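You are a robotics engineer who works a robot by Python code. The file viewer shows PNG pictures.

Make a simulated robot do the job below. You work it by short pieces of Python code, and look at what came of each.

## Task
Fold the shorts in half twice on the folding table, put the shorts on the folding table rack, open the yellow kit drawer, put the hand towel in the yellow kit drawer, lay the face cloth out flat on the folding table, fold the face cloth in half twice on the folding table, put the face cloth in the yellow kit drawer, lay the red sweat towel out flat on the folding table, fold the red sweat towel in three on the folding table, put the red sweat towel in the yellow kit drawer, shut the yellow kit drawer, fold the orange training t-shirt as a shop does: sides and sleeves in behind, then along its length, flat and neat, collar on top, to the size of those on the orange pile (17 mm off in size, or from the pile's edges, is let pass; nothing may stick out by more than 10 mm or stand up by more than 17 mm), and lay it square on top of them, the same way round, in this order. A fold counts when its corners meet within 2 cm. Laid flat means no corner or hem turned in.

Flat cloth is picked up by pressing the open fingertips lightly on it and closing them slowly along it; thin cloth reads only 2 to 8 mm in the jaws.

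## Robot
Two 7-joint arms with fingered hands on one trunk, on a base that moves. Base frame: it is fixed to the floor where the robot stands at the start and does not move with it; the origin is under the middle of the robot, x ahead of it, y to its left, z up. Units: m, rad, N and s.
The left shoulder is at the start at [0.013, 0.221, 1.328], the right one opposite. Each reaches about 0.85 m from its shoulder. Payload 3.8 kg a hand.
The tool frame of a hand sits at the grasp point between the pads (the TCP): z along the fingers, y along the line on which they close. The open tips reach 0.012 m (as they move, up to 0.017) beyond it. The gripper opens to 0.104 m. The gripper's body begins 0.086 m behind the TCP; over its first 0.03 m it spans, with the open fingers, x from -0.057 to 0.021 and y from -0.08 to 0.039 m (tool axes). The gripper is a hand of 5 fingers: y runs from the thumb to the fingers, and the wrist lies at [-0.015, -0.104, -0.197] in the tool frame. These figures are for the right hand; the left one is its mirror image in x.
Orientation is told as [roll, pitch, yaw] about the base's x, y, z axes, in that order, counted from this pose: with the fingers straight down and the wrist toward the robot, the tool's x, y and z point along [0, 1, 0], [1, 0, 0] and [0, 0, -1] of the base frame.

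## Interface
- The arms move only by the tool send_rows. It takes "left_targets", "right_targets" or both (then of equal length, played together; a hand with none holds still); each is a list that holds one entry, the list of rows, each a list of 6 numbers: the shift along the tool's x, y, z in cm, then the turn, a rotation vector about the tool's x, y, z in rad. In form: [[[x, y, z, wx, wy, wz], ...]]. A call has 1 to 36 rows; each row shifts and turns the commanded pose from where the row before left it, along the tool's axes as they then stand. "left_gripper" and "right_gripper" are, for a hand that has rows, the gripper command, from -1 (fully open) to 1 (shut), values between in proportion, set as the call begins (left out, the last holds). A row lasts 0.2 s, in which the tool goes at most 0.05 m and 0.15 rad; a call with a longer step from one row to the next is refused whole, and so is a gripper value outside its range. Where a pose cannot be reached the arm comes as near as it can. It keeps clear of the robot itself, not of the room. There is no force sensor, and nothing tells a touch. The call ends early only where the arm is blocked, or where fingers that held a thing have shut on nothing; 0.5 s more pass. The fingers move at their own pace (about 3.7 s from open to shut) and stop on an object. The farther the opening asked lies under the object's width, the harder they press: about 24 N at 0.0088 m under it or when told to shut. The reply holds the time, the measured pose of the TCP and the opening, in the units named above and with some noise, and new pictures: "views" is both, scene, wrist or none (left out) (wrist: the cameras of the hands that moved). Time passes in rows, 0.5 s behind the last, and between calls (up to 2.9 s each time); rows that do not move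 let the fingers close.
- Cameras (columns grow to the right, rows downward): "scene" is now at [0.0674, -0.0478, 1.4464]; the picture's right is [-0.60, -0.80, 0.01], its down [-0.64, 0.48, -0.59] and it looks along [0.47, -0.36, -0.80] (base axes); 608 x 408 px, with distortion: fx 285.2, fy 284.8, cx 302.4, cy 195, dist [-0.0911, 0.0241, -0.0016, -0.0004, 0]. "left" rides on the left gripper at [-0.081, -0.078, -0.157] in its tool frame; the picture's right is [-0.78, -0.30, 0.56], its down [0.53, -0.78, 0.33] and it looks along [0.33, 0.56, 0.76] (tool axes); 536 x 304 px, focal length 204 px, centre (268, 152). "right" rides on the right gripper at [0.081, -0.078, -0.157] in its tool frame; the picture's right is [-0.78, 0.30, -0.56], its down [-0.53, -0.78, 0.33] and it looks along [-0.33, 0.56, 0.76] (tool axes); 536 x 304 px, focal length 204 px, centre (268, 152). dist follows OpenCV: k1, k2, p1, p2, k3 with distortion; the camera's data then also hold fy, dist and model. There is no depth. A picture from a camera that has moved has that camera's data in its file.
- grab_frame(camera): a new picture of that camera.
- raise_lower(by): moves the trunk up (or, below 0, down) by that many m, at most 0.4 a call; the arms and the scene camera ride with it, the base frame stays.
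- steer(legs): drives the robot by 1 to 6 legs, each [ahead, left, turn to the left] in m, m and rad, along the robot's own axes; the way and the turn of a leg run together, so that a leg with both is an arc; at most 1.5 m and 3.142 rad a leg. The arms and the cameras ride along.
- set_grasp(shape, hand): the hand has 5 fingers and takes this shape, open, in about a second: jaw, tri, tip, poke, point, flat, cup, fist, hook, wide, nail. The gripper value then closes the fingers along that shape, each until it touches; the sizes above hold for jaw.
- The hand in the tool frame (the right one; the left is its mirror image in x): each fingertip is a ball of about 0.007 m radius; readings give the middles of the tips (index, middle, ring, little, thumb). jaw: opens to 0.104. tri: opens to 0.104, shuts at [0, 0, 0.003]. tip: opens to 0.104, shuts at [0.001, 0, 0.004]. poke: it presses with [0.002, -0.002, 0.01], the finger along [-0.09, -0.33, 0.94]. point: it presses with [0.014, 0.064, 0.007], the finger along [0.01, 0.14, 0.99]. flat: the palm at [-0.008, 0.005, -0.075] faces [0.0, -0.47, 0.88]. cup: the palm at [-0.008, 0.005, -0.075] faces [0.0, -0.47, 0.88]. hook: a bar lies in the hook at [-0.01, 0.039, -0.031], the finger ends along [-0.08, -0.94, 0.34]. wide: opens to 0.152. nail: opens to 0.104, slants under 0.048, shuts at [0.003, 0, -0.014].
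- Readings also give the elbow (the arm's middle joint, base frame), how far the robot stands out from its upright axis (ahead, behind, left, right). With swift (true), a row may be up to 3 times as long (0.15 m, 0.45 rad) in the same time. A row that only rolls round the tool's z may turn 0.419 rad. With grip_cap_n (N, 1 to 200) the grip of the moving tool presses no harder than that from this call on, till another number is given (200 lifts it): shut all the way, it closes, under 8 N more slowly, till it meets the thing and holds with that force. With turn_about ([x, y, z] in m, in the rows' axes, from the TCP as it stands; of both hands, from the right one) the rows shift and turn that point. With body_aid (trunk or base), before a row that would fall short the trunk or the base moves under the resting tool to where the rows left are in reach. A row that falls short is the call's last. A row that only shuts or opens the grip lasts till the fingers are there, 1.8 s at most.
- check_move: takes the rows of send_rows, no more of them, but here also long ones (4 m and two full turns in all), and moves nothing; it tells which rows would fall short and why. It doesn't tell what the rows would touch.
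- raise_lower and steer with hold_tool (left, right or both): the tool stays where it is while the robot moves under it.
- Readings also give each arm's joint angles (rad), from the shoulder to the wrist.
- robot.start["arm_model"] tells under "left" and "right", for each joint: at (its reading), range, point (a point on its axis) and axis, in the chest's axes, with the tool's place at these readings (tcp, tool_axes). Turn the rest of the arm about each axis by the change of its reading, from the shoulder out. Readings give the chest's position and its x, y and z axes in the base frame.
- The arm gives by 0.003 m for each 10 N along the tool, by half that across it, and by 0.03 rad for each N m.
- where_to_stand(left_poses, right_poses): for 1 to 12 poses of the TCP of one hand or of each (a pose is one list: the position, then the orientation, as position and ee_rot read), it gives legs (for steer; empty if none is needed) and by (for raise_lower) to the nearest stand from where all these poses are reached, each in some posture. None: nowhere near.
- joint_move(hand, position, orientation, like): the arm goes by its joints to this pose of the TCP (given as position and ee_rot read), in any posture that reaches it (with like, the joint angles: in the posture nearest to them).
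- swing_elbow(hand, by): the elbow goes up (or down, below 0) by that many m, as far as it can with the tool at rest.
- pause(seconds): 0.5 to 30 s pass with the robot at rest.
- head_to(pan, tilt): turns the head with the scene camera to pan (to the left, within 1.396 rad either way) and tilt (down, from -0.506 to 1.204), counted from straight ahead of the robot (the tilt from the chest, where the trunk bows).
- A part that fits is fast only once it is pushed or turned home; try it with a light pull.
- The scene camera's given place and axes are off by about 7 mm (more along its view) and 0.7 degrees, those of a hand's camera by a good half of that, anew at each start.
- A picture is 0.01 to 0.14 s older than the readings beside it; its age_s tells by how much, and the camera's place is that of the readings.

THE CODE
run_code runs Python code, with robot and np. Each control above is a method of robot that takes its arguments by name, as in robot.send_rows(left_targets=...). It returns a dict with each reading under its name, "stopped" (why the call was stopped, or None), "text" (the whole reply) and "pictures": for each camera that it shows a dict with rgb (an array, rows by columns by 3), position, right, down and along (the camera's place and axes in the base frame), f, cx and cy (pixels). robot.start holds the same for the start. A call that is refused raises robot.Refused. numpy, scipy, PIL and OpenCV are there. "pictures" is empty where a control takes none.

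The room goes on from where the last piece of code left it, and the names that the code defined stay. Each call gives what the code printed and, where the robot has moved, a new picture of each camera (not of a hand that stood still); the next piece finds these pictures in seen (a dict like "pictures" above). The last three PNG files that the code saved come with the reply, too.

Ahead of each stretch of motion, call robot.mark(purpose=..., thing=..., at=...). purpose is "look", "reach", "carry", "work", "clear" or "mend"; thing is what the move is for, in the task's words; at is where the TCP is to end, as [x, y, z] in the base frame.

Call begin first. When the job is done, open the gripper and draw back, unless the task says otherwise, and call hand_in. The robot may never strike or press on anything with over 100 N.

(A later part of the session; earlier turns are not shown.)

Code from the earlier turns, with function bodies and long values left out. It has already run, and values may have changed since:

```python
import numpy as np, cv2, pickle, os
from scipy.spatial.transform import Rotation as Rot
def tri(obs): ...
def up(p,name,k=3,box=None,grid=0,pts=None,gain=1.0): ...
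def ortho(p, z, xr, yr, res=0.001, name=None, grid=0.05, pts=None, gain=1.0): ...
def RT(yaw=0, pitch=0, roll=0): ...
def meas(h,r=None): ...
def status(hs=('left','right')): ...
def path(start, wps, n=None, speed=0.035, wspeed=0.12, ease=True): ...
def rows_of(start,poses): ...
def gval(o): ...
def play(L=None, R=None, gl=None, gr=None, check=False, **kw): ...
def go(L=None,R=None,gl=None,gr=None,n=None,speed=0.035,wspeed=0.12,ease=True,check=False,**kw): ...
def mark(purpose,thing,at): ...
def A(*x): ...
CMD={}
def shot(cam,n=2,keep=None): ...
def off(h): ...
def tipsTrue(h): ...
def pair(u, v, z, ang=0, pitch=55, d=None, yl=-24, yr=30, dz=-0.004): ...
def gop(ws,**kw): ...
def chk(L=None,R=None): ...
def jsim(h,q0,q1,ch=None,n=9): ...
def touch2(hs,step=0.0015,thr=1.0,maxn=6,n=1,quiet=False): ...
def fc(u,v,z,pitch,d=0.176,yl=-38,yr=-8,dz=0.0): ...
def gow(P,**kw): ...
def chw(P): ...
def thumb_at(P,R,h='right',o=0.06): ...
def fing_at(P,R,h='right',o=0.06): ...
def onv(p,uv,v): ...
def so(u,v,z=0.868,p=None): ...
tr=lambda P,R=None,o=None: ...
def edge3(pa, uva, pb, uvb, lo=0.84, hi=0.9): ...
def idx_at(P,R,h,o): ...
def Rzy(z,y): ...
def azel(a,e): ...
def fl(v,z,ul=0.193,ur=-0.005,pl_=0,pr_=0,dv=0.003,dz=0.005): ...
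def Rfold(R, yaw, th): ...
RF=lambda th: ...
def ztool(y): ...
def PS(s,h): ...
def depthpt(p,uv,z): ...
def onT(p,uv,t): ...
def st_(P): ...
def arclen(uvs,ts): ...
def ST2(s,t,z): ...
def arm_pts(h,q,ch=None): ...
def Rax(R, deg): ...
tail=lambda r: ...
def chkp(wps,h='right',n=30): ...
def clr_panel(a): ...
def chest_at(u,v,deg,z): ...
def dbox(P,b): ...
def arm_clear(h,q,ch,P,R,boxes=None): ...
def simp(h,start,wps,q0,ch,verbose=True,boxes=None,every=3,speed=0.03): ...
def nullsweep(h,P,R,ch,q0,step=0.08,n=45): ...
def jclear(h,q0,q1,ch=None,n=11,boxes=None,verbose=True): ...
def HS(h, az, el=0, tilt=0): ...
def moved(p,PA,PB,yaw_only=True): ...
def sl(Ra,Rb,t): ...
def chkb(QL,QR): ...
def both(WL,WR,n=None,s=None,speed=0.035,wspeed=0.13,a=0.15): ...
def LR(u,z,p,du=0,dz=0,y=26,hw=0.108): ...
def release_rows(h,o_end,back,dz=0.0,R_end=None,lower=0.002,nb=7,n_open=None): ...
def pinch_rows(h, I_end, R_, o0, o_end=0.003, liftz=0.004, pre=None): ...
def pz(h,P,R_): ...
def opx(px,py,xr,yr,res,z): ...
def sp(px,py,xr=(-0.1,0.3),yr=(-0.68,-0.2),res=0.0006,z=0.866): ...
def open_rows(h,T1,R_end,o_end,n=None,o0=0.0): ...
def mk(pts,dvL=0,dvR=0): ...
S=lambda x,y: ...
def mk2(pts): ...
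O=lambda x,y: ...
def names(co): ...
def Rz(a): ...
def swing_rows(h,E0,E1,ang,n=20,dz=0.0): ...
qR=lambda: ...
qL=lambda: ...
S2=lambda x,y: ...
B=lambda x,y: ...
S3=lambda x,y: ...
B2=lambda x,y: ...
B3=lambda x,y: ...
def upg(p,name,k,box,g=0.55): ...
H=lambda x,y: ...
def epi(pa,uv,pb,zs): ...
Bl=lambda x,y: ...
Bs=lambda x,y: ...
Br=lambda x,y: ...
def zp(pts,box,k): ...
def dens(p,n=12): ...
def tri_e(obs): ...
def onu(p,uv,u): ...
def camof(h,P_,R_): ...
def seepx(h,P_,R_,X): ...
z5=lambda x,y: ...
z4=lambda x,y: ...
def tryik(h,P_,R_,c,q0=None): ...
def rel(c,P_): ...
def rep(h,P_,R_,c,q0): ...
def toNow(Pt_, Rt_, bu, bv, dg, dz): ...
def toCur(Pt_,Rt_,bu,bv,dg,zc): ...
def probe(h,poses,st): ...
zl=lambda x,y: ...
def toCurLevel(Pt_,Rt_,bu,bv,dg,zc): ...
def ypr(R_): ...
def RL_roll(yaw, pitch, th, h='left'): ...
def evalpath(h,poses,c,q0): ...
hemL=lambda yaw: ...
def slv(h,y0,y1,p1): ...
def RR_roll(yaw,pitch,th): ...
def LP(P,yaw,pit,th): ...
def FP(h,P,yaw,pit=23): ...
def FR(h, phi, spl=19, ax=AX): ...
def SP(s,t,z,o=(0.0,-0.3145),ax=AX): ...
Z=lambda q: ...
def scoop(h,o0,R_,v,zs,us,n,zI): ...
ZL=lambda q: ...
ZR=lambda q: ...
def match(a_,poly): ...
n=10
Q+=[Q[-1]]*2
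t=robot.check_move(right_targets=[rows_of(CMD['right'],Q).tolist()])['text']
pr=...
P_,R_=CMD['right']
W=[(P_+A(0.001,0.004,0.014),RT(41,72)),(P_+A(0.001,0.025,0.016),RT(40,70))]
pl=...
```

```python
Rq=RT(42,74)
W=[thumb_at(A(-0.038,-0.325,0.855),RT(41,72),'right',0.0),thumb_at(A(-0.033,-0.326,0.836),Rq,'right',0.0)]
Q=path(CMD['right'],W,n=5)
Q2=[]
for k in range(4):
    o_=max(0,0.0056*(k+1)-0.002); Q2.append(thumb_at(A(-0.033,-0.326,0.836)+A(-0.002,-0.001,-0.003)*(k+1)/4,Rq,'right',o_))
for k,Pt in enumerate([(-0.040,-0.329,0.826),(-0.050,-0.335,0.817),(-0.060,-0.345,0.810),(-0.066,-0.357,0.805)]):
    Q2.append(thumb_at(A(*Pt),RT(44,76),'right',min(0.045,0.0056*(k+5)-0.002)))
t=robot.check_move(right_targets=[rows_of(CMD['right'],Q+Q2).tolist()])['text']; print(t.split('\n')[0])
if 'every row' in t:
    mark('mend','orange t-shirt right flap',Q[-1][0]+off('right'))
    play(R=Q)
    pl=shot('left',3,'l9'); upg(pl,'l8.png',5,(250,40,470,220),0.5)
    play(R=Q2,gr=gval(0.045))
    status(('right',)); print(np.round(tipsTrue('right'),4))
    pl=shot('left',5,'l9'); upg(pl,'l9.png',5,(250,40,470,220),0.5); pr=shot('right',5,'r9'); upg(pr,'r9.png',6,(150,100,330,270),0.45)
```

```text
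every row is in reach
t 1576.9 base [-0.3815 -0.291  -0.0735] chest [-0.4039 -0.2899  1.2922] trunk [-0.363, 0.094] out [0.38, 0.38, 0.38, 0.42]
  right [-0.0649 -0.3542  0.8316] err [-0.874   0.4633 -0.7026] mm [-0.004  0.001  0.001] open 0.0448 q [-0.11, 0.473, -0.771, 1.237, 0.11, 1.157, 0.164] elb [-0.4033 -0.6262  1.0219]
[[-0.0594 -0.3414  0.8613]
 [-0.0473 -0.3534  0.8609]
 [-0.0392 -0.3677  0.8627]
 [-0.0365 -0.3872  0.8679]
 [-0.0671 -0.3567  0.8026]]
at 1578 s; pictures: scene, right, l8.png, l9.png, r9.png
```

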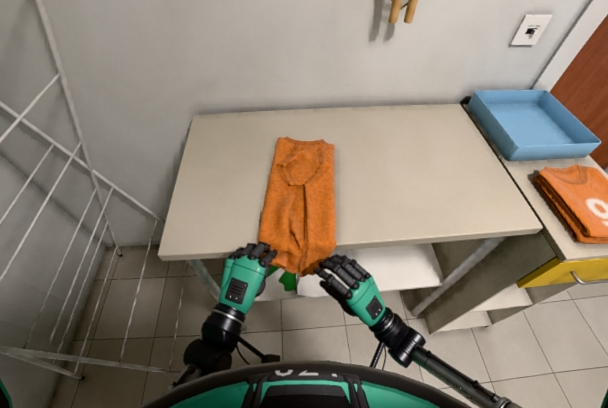

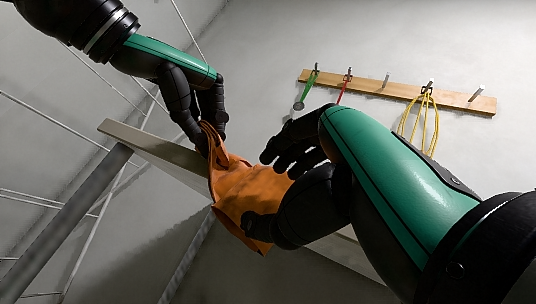

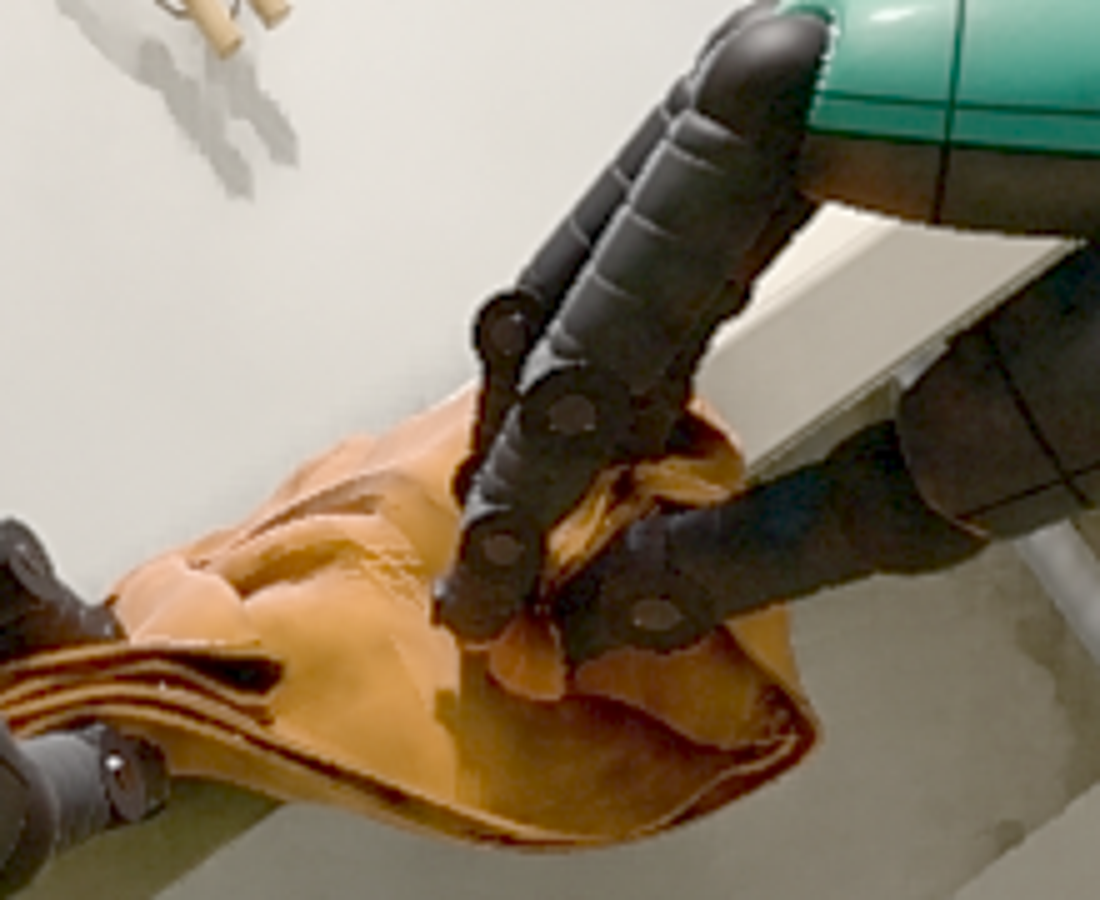

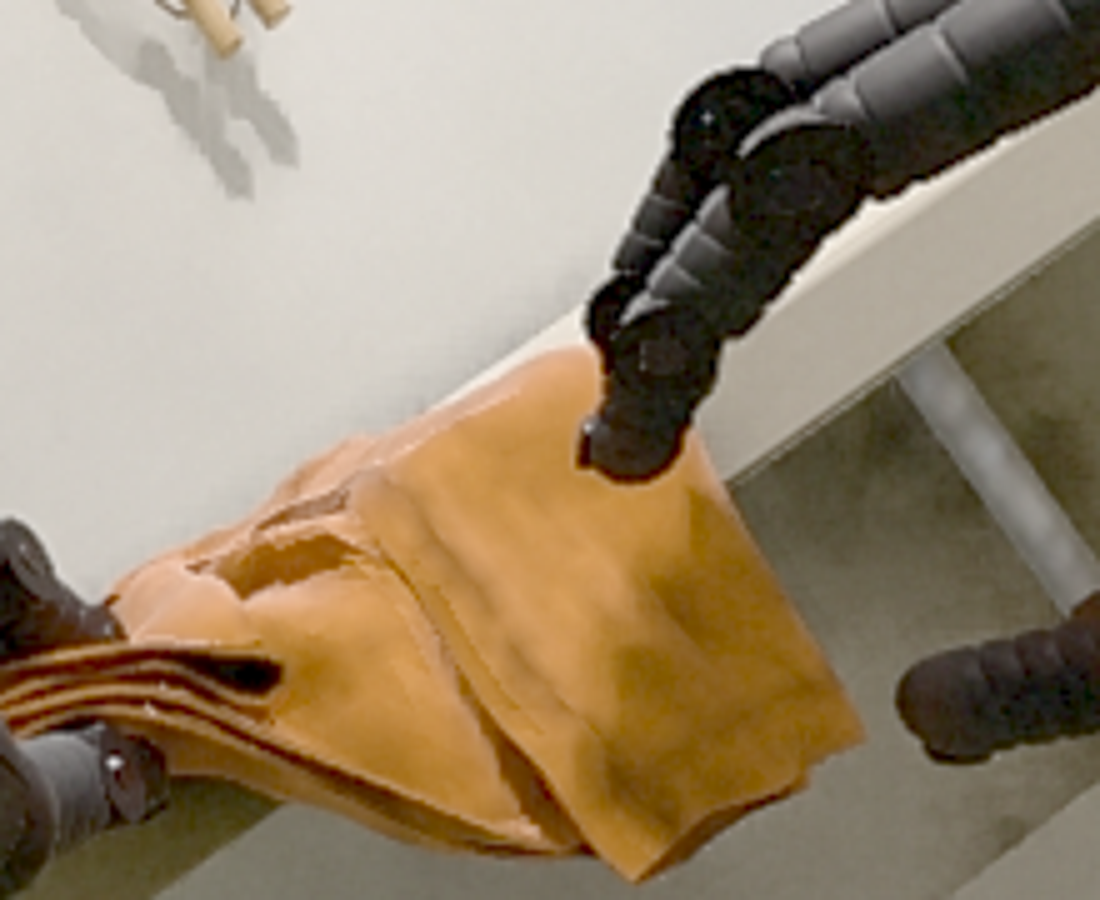

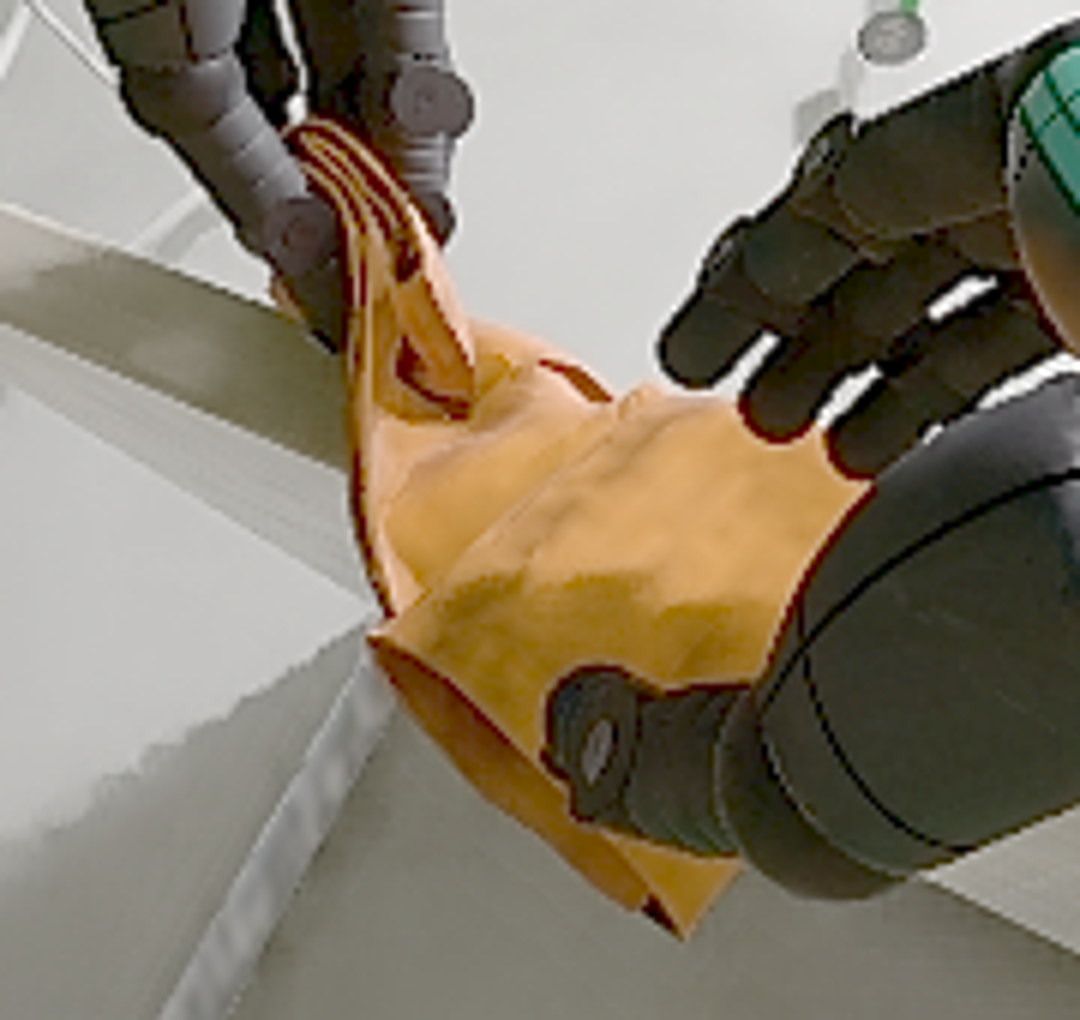

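```python
ZL=lambda q: zp([q],(250,40),5)[0]; ZR=lambda q: zp([q],(150,100),6)[0]
for n,a_,b_ in [('right seam corner',(638,882),(370,638)),('right fold corner',(864,738),(684,940)),('left seam corner',(280,672),(468,405))]:
    print(n,tri([(pl,ZL(a_)),(pr,ZR(b_))]))
p=shot('scene',4,'s9'); upg(p,'s9.png',6,(235,125,365,290),0.8)
ortho(p,0.866,(-0.1,0.44),(-0.5,-0.15),0.0006,'o0.png',0.05)
```

```text
right seam corner (array([-0.0447, -0.3078,  0.7993]), [array([-0.1, -0.6]), array([-0.4,  0.2])])
right fold corner (array([-0.0185, -0.37  ,  0.7809]), [array([0.1, 0.1]), array([ 0.1, -0.1])])
left seam corner (array([-0.0103, -0.2823,  0.8528]), [array([0.4, 2.6]), array([ 1.7, -1.2])])
at 1578 s; pictures: s9.png, o0.png
```

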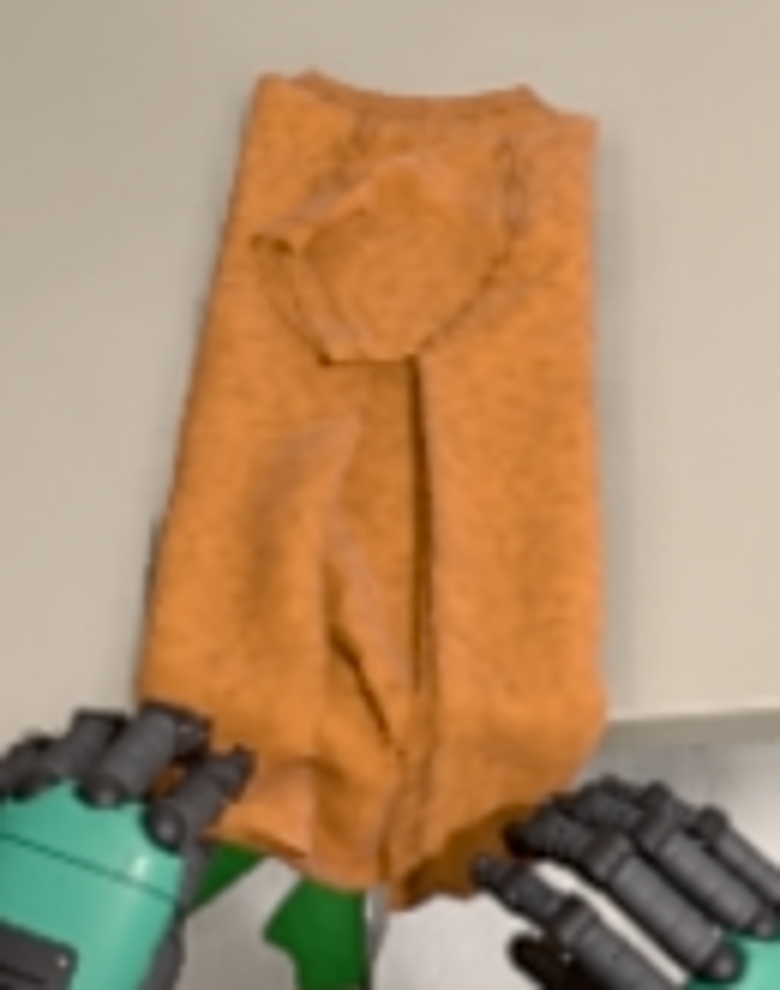

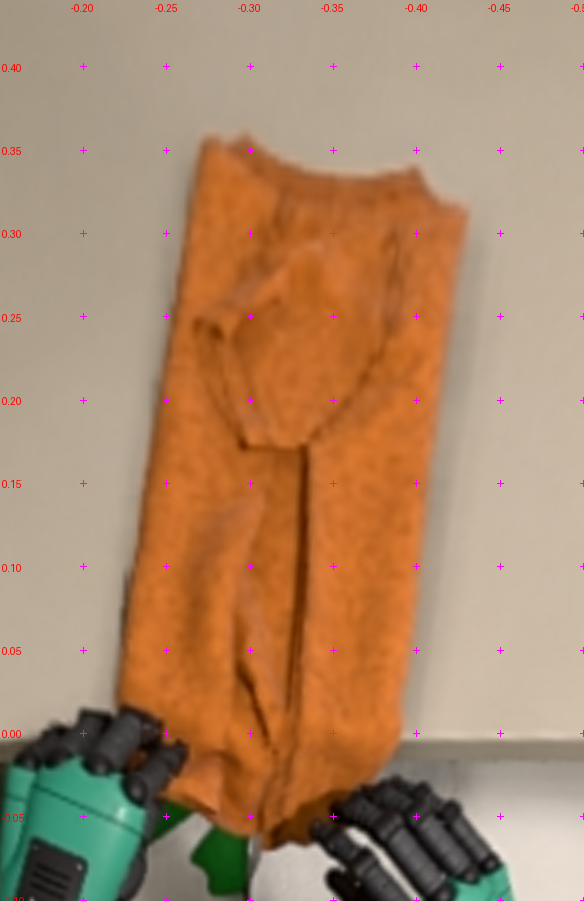

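```python
oR=0.058
W=[thumb_at(A(-0.058,-0.400,0.803),RT(54,78),'right',0.05),thumb_at(A(-0.022,-0.412,0.804),RT(63,80),'right',oR),thumb_at(A(0.003,-0.392,0.805),RT(66,80),'right',oR),thumb_at(A(0.003,-0.356,0.805),RT(66,80),'right',oR)]
W2=[thumb_at(A(-0.024,-0.355,0.810),RT(56,77),'right',0.054),thumb_at(A(-0.044,-0.356,0.828),RT(40,68),'right',0.043),thumb_at(A(-0.052,-0.357,0.850),RT(18,58),'right',0.03)]
if chkp(W+W2,'right'):
    mark('reach','orange t-shirt right hem corner',W[-1][0]+off('right'))
    go(R=W,n=12,gr=gval(oR))
    status(('right',)); print(np.round(tipsTrue('right'),4))
    pl=shot('left',5,'l9'); upg(pl,'l9.png',5,(250,50,470,240),0.5); pr=shot('right',5,'r9'); upg(pr,'r9.png',5,(130,90,330,280),0.45)
```

```text
11 every row is in reach
STOPPED: stopped in row 12 (right hand): the arm was blocked; the commanded pose is now the measured one
REPLY: ['stopped in row 12 (right hand): the arm was blocked; the commanded pose is now the measured one']
Traceback (most recent call last):
  File "code626", line 6, in <module>
    go(R=W,n=12,gr=gval(oR))
    ~~^^^^^^^^^^^^^^^^^^^^^^
RuntimeError: stopped: stopped in row 12 (right hand): the arm was blocked; the commanded pose is now the measured one
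at 1581 s; pictures: scene, right
```

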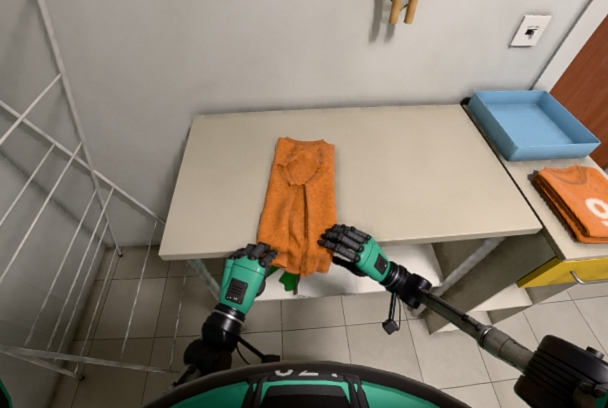

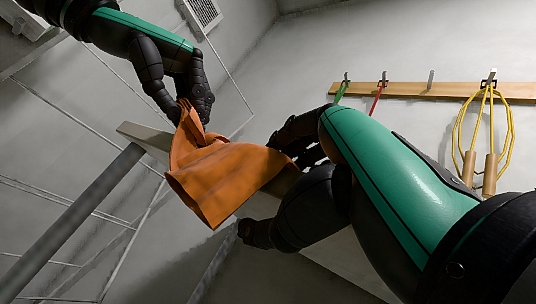

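```python
status(); print(np.round(tipsTrue('right'),4)); print(ypr(CMD['right'][1]))
pl=shot('left',5,'l9'); upg(pl,'l9.png',4,(250,10,536,240),0.5); pr=shot('right',5,'r9'); upg(pr,'r9.png',5,(130,90,360,280),0.45)
p=shot('scene',4,'s9'); upg(p,'s9.png',7,(250,205,400,300),0.7)
```

```text
t 1580.5 base [-0.3822 -0.2945 -0.0725] chest [-0.4052 -0.2898  1.2922] trunk [-0.363, 0.093] out [0.43, 0.38, 0.38, 0.4]
  left [-0.02   -0.2453  0.8665] err [-1.7774  2.7503  0.7952] mm [-0.002 -0.001 -0.001] open 0.0 q [-0.52, 0.33, -0.422, 1.834, 0.468, 0.433, -0.396] elb [-0.4625  0.0191  1.0379]
  right [-0.0004 -0.371   0.8313] err [0. 0. 0.] mm [0. 0. 0.] open 0.0602 q [0.237, 0.428, -0.874, 0.887, -0.049, 1.337, 0.424] elb [-0.3097 -0.6193  1.027 ]
[[ 0.0011 -0.3551  0.8675]
 [ 0.0153 -0.3637  0.8684]
 [ 0.0276 -0.3747  0.8706]
 [ 0.034  -0.3933  0.8762]
 [ 0.0001 -0.3772  0.7968]]
(np.float64(58.2), array([-75.5,  -3.9,  -3. ]))
at 1582 s; pictures: l9.png, r9.png, s9.png
```

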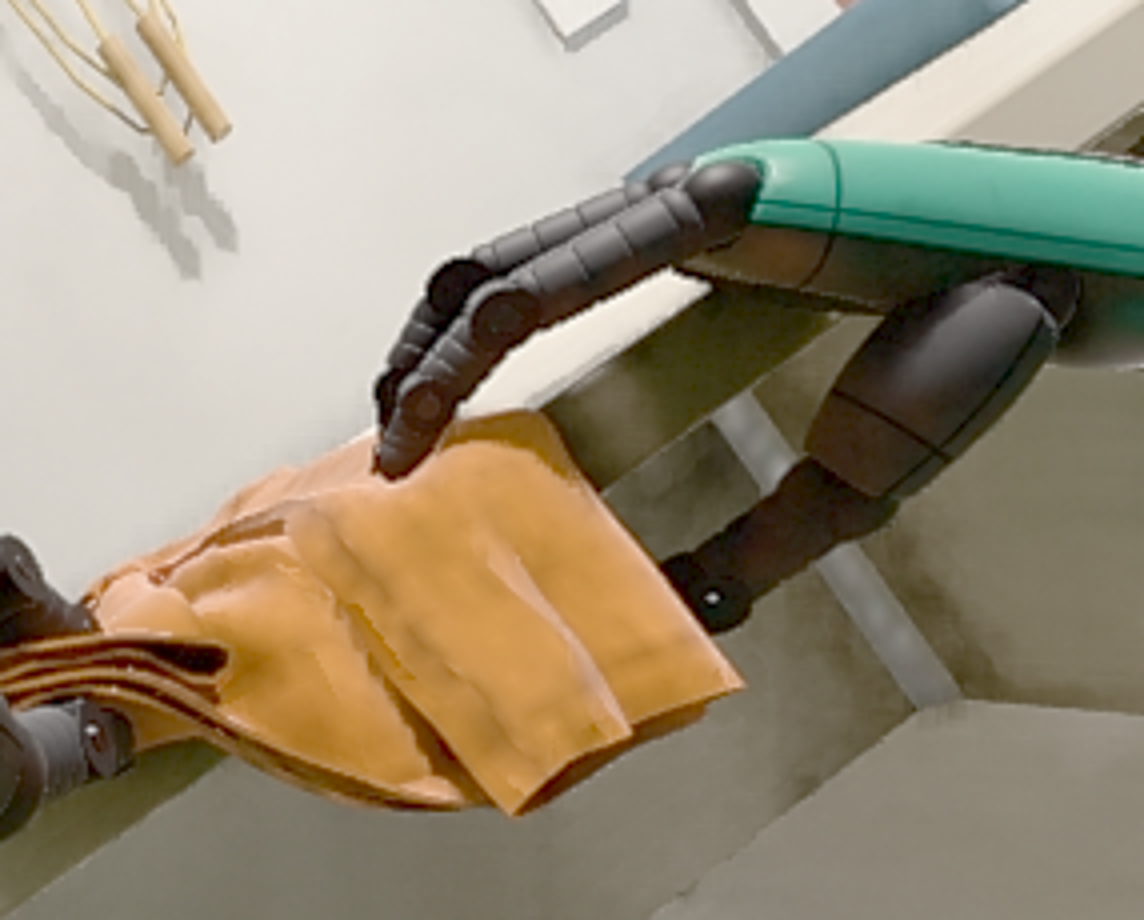

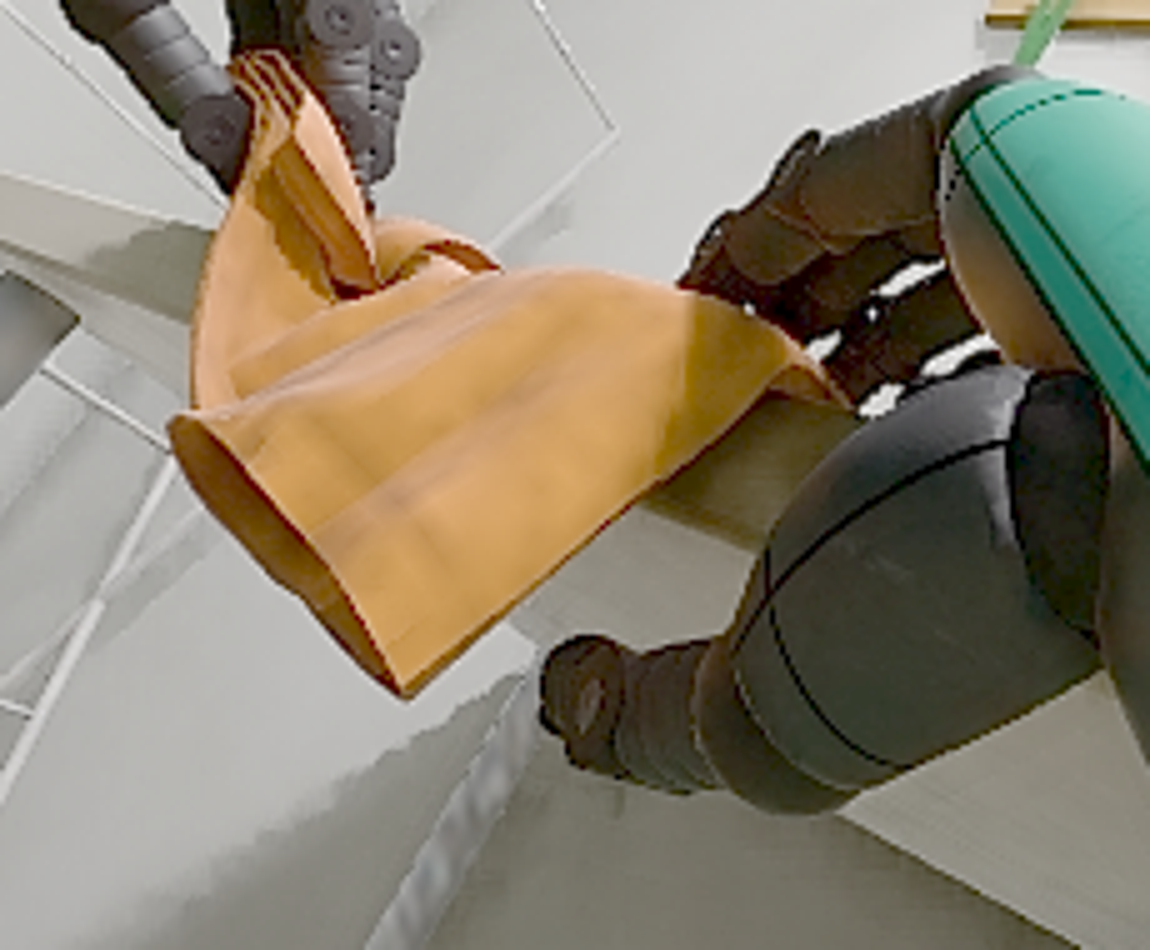

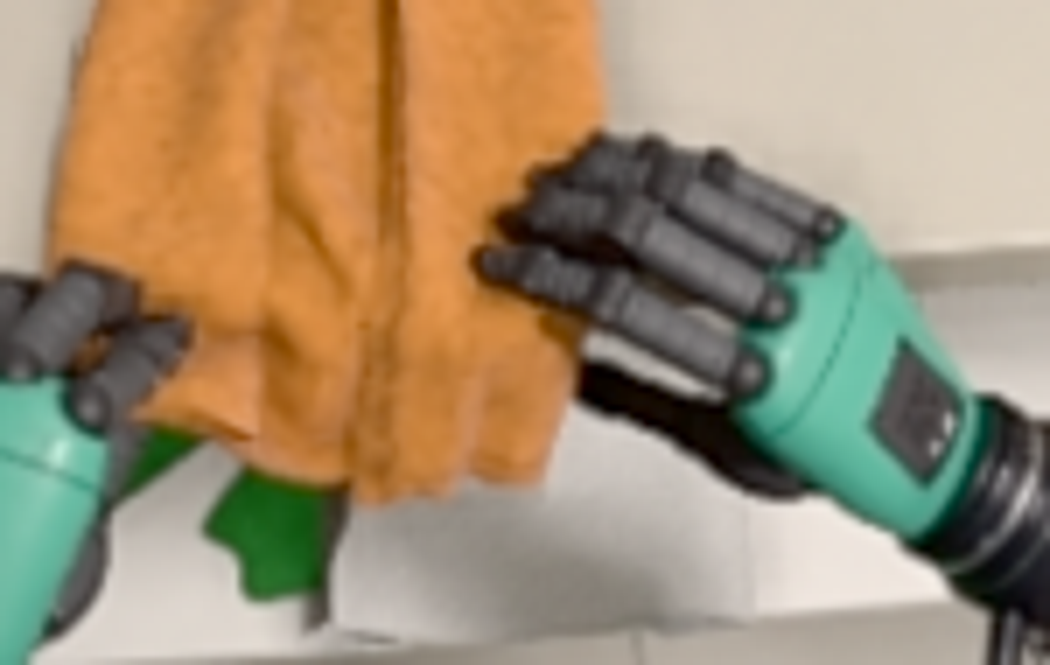

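```python
mark('mend','orange t-shirt right hem corner',(-0.05,-0.357,0.87))
W=[thumb_at(A(-0.008,-0.375,0.806),RT(54,77),'right',0.06),thumb_at(A(-0.012,-0.357,0.807),RT(50,77),'right',0.06),thumb_at(A(-0.027,-0.355,0.812),RT(45,75),'right',0.055),thumb_at(A(-0.044,-0.356,0.828),RT(36,68),'right',0.045),thumb_at(A(-0.052,-0.357,0.846),RT(20,59),'right',0.032)]
if chkp(W,'right'):
    go(R=W[:2],n=5)
    go(R=W[2:],n=9,gr=gval(0.032))
    status(); print(np.round(tipsTrue('right'),4))
    pl=shot('left',5,'l9'); upg(pl,'l9.png',5,(230,40,470,230),0.5); pr=shot('right',5,'r9'); upg(pr,'r9.png',5,(130,80,330,260),0.45)
    p=shot('scene',4,'s9'); upg(p,'s9.png',7,(235,190,385,300),0.7)
```

```text
6 every row is in reach
t 1585.3 base [-0.3804 -0.2904 -0.0705] chest [-0.4042 -0.2895  1.2921] trunk [-0.363, 0.093] out [0.38, 0.38, 0.38, 0.38]
  left [-0.0194 -0.2461  0.8662] err [-1.2063  1.9417  0.4952] mm [-0.002  0.001 -0.002] open 0.0 q [-0.52, 0.328, -0.422, 1.834, 0.468, 0.433, -0.396] elb [-0.4628  0.019   1.0382]
  right [-0.0438 -0.3563  0.8656] err [ 0.4886 -2.8111 -0.4336] mm [0.025 0.024 0.039] open 0.0174 q [-0.496, 0.335, -0.466, 1.778, 0.232, 0.501, -0.15] elb [-0.5022 -0.5881  1.0351]
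[[-0.0342 -0.345   0.8773]
 [-0.0269 -0.361   0.878 ]
 [-0.0261 -0.3774  0.8752]
 [-0.0287 -0.3966  0.8835]
 [-0.048  -0.3565  0.8526]]
at 1585 s; pictures: scene, right, l9.png, r9.png, s9.png
```

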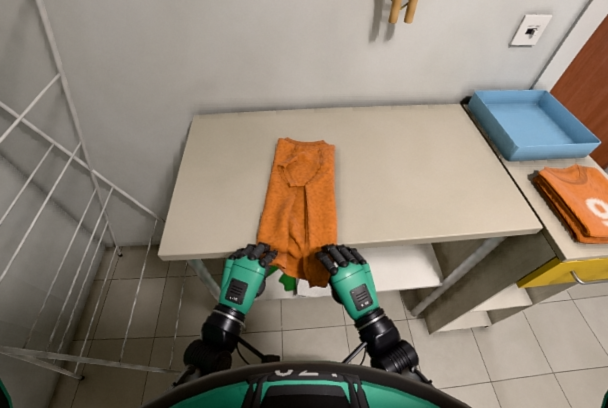

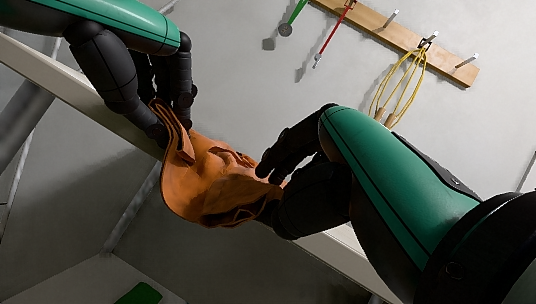

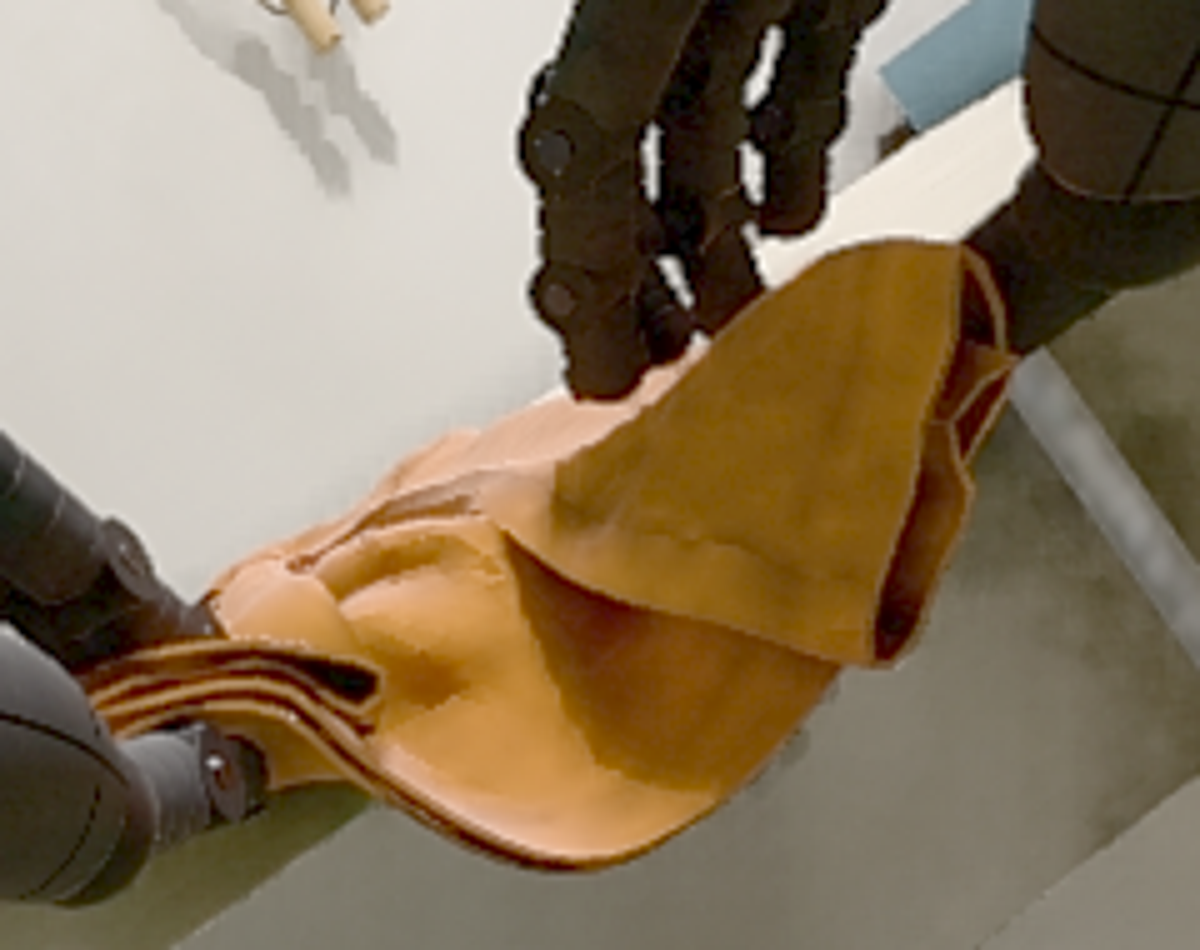

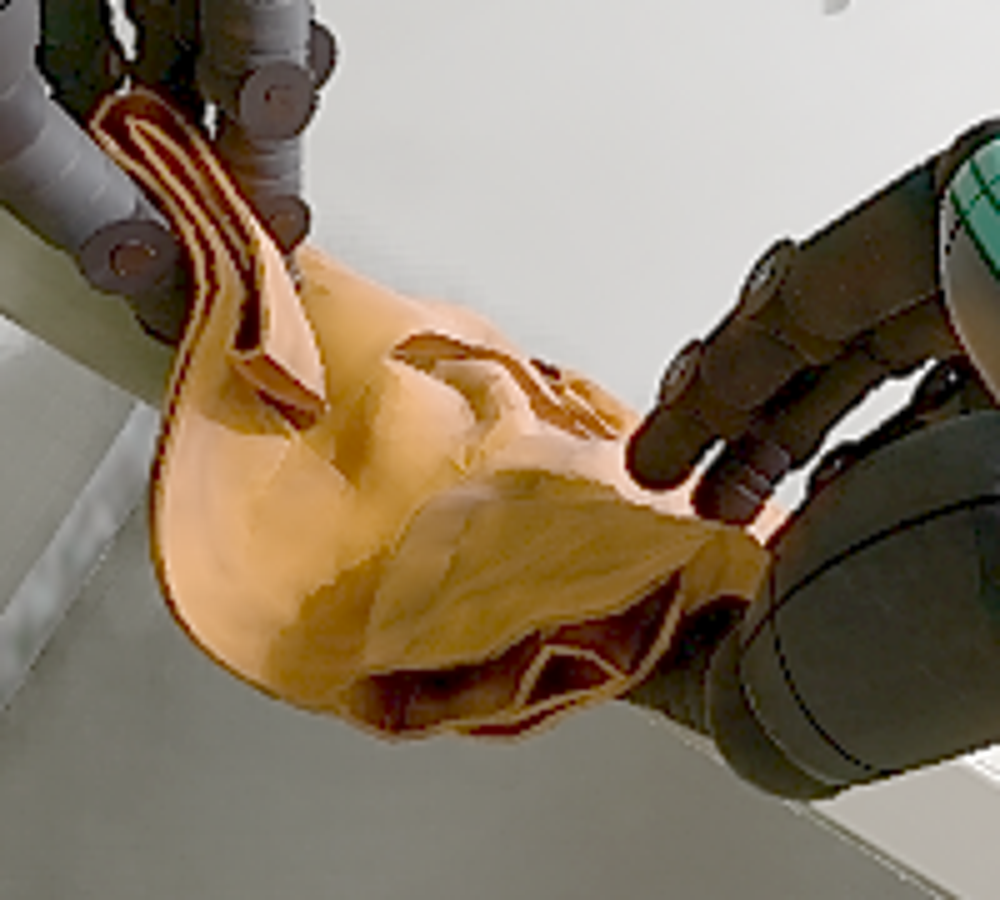

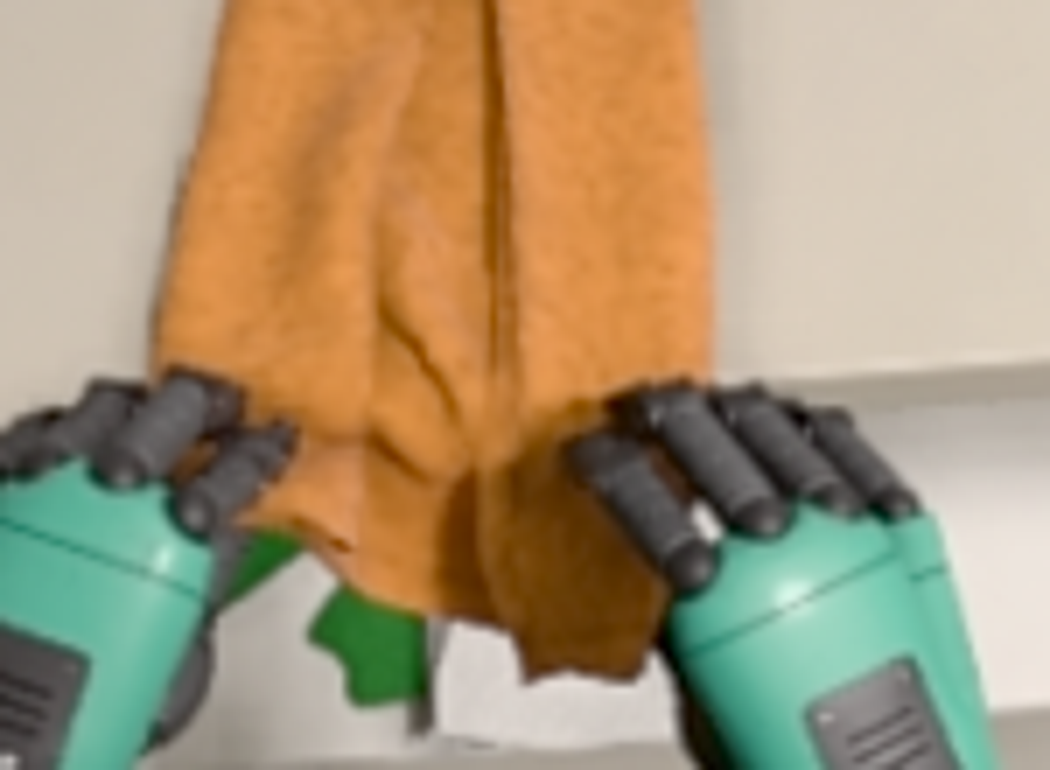

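```python
print(meas('right')); 
CMD['right']=meas('right')
P_,R_=CMD['right']; mark('work','orange t-shirt right hem corner',P_+off('right'))
play(R=[(P_+A(-0.001,0,0.0005)*min(k,3),R_) for k in range(1,6)],gr=1)
status(); 
for h in ('left','right'): print(np.round(tipsTrue(h),4))
pl=shot('left',5,'l9'); upg(pl,'l9.png',5,(230,40,470,230),0.5); pr=shot('right',5,'r9'); upg(pr,'r9.png',5,(130,80,330,260),0.45)
p=shot('scene',4,'s9'); ortho(p,0.866,(-0.13,0.40),(-0.5,-0.15),0.0006,'o0.png',0.05)
```

```text
(array([-0.0438, -0.3563,  0.8656]), array([[-0.3776,  0.4974,  0.7811],
       [ 0.9254,  0.1734,  0.3369],
       [ 0.0321,  0.85  , -0.5258]]))
t 1586.8 base [-0.3804 -0.2904 -0.0705] chest [-0.4041 -0.2896  1.2921] trunk [-0.363, 0.093] out [0.38, 0.38, 0.38, 0.38]
  left [-0.0194 -0.2462  0.8662] err [-1.2233  1.8431  0.4952] mm [-0.001  0.    -0.001] open 0.0 q [-0.52, 0.328, -0.422, 1.834, 0.468, 0.433, -0.396] elb [-0.4635  0.0192  1.038 ]
  right [-0.0464 -0.3555  0.8673] err [0.3901 0.7538 0.2   ] mm [ 0.    -0.003  0.001] open 0.0072 q [-0.504, 0.335, -0.466, 1.787, 0.23, 0.503, -0.154] elb [-0.5042 -0.5878  1.0361]
[[-0.0158 -0.256   0.868 ]
 [-0.0102 -0.2394  0.8681]
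 [-0.0101 -0.2215  0.865 ]
 [-0.0125 -0.2053  0.8731]
 [-0.0219 -0.2481  0.8565]]
[[-0.0391 -0.3448  0.8762]
 [-0.0335 -0.3604  0.876 ]
 [-0.0309 -0.379   0.8742]
 [-0.0333 -0.3957  0.8807]
 [-0.0476 -0.3525  0.8641]]
at 1588 s; pictures: scene, right, l9.png, r9.png, o0.png
```

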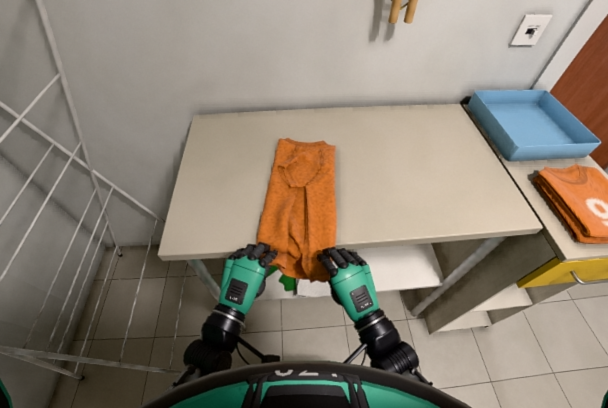

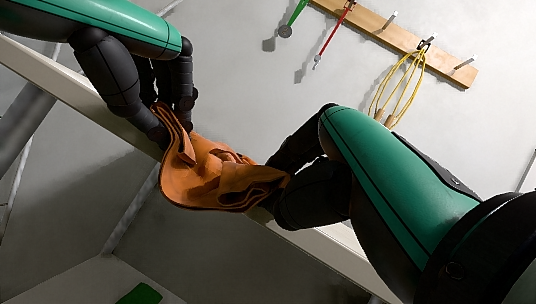

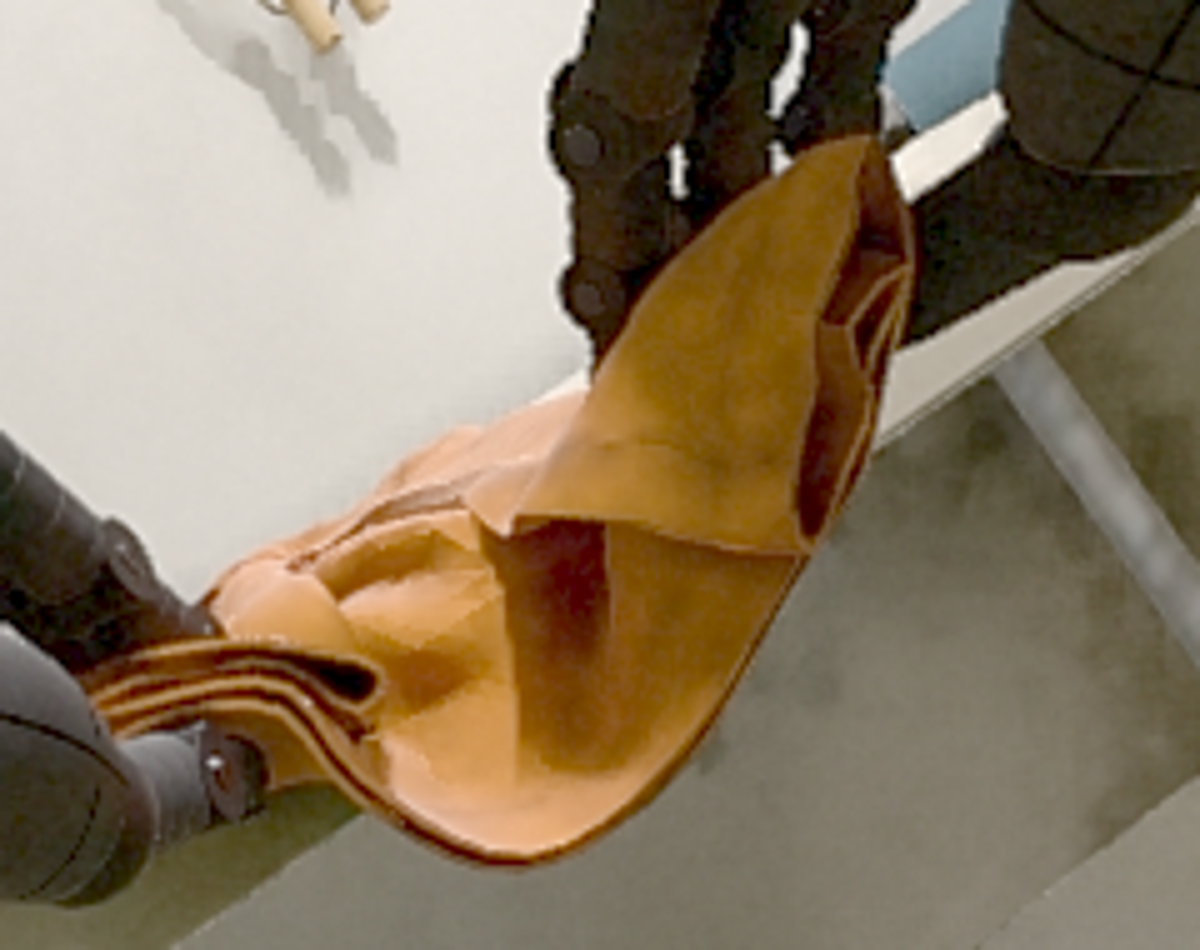

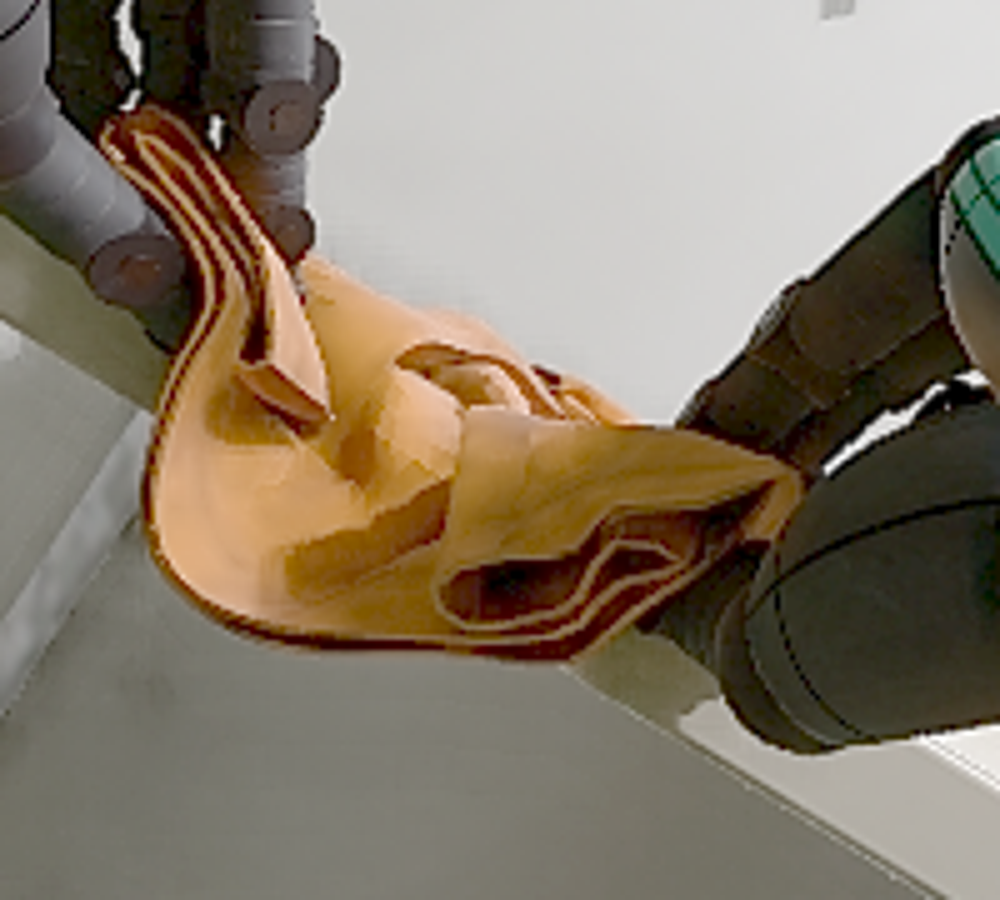

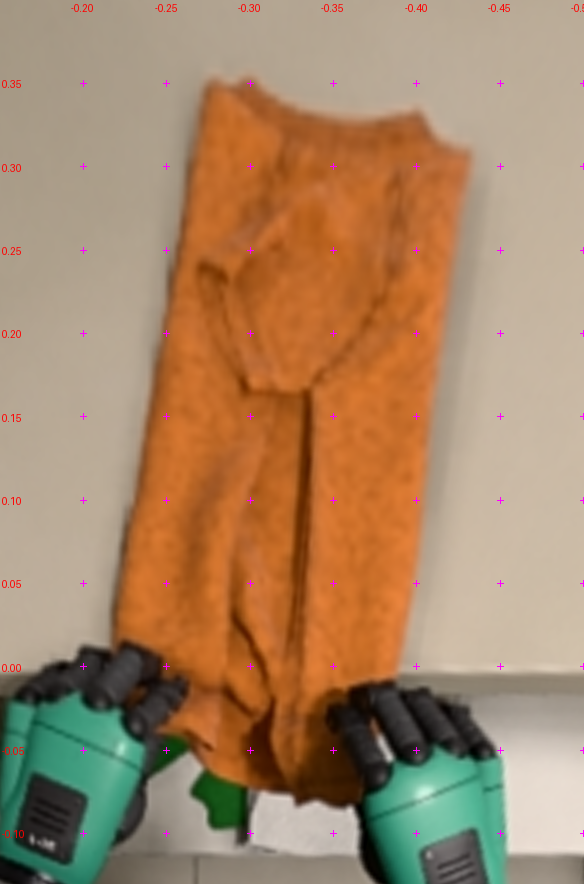

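```python
CMD['left']=meas('left')
AX=-9.0; O=(0.0,-0.302)
S=lambda s,t,z: SP(s,t,z,O,AX)
G0={h:CMD[h][1].copy() for h in ('left','right')}
def GR(h,phi):
    a=Rz(np.radians(AX))@A(0,1,0); return Rot.from_rotvec(np.radians(phi)*a).as_matrix()@G0[h]
def st_(P): 
    a=np.radians(AX); d=P[:2]-A(*O,0)[:2]; return np.round([d[0]*np.cos(a)+d[1]*np.sin(a),-d[0]*np.sin(a)+d[1]*np.cos(a),P[2]],4)
print(st_(CMD['left'][0]),st_(CMD['right'][0]))
WL=[(S(-0.035,0.056,0.905),GR('left',12)),(S(-0.022,0.060,0.96),GR('left',32)),(S(-0.005,0.060,1.01),GR('left',48))]
WR=[(S(-0.032,-0.060,0.897),GR('right',14)),(S(-0.014,-0.060,0.949),GR('right',35)),(S(0.001,-0.060,0.997),GR('right',51))]
QL,QR=both(WL,WR,n=13)
if chkb(QL,QR):
    mark('work','orange t-shirt lengthwise fold',WR[-1][0])
    play(L=QL,R=QR)
    status()
    pl=shot('left',4,'l9'); upg(pl,'l9.png',2,(0,0,536,304),0.7); pr=shot('right',4,'r9'); upg(pr,'r9.png',2,(0,0,536,304),0.7)
    p=shot('scene',4,'s9'); up(p,'s9.png',5,box=(200,110,410,300))
```

```text
[-0.0279  0.052   0.8662] [-0.0377 -0.0609  0.8671]
left max step 1.55 0.081
right max step 1.47 0.081
['every row is in reach']
t 1591.4 base [-0.3804 -0.2904 -0.0705] chest [-0.4037 -0.2898  1.2928] trunk [-0.363, 0.093] out [0.43, 0.38, 0.3, 0.36]
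  left [ 0.0058 -0.242   1.0096] err [ 1.4016  0.003  -0.4   ] mm [-0.004 -0.001  0.   ] open 0.0 q [-0.11, 0.077, -0.255, 2.409, 0.159, -1.459, 0.154] elb [-0.3566 -0.0559  0.999 ]
  right [-0.0085 -0.3602  0.997 ] err [-0.1293  1.1887  0.    ] mm [-0.002 -0.006 -0.001] open 0.0 q [-0.175, 0.223, -0.29, 2.37, 0.34, -1.194, 0.377] elb [-0.4124 -0.5669  1.0051]
at 1592 s; pictures: scene, right, left, l9.png, r9.png, s9.png
```

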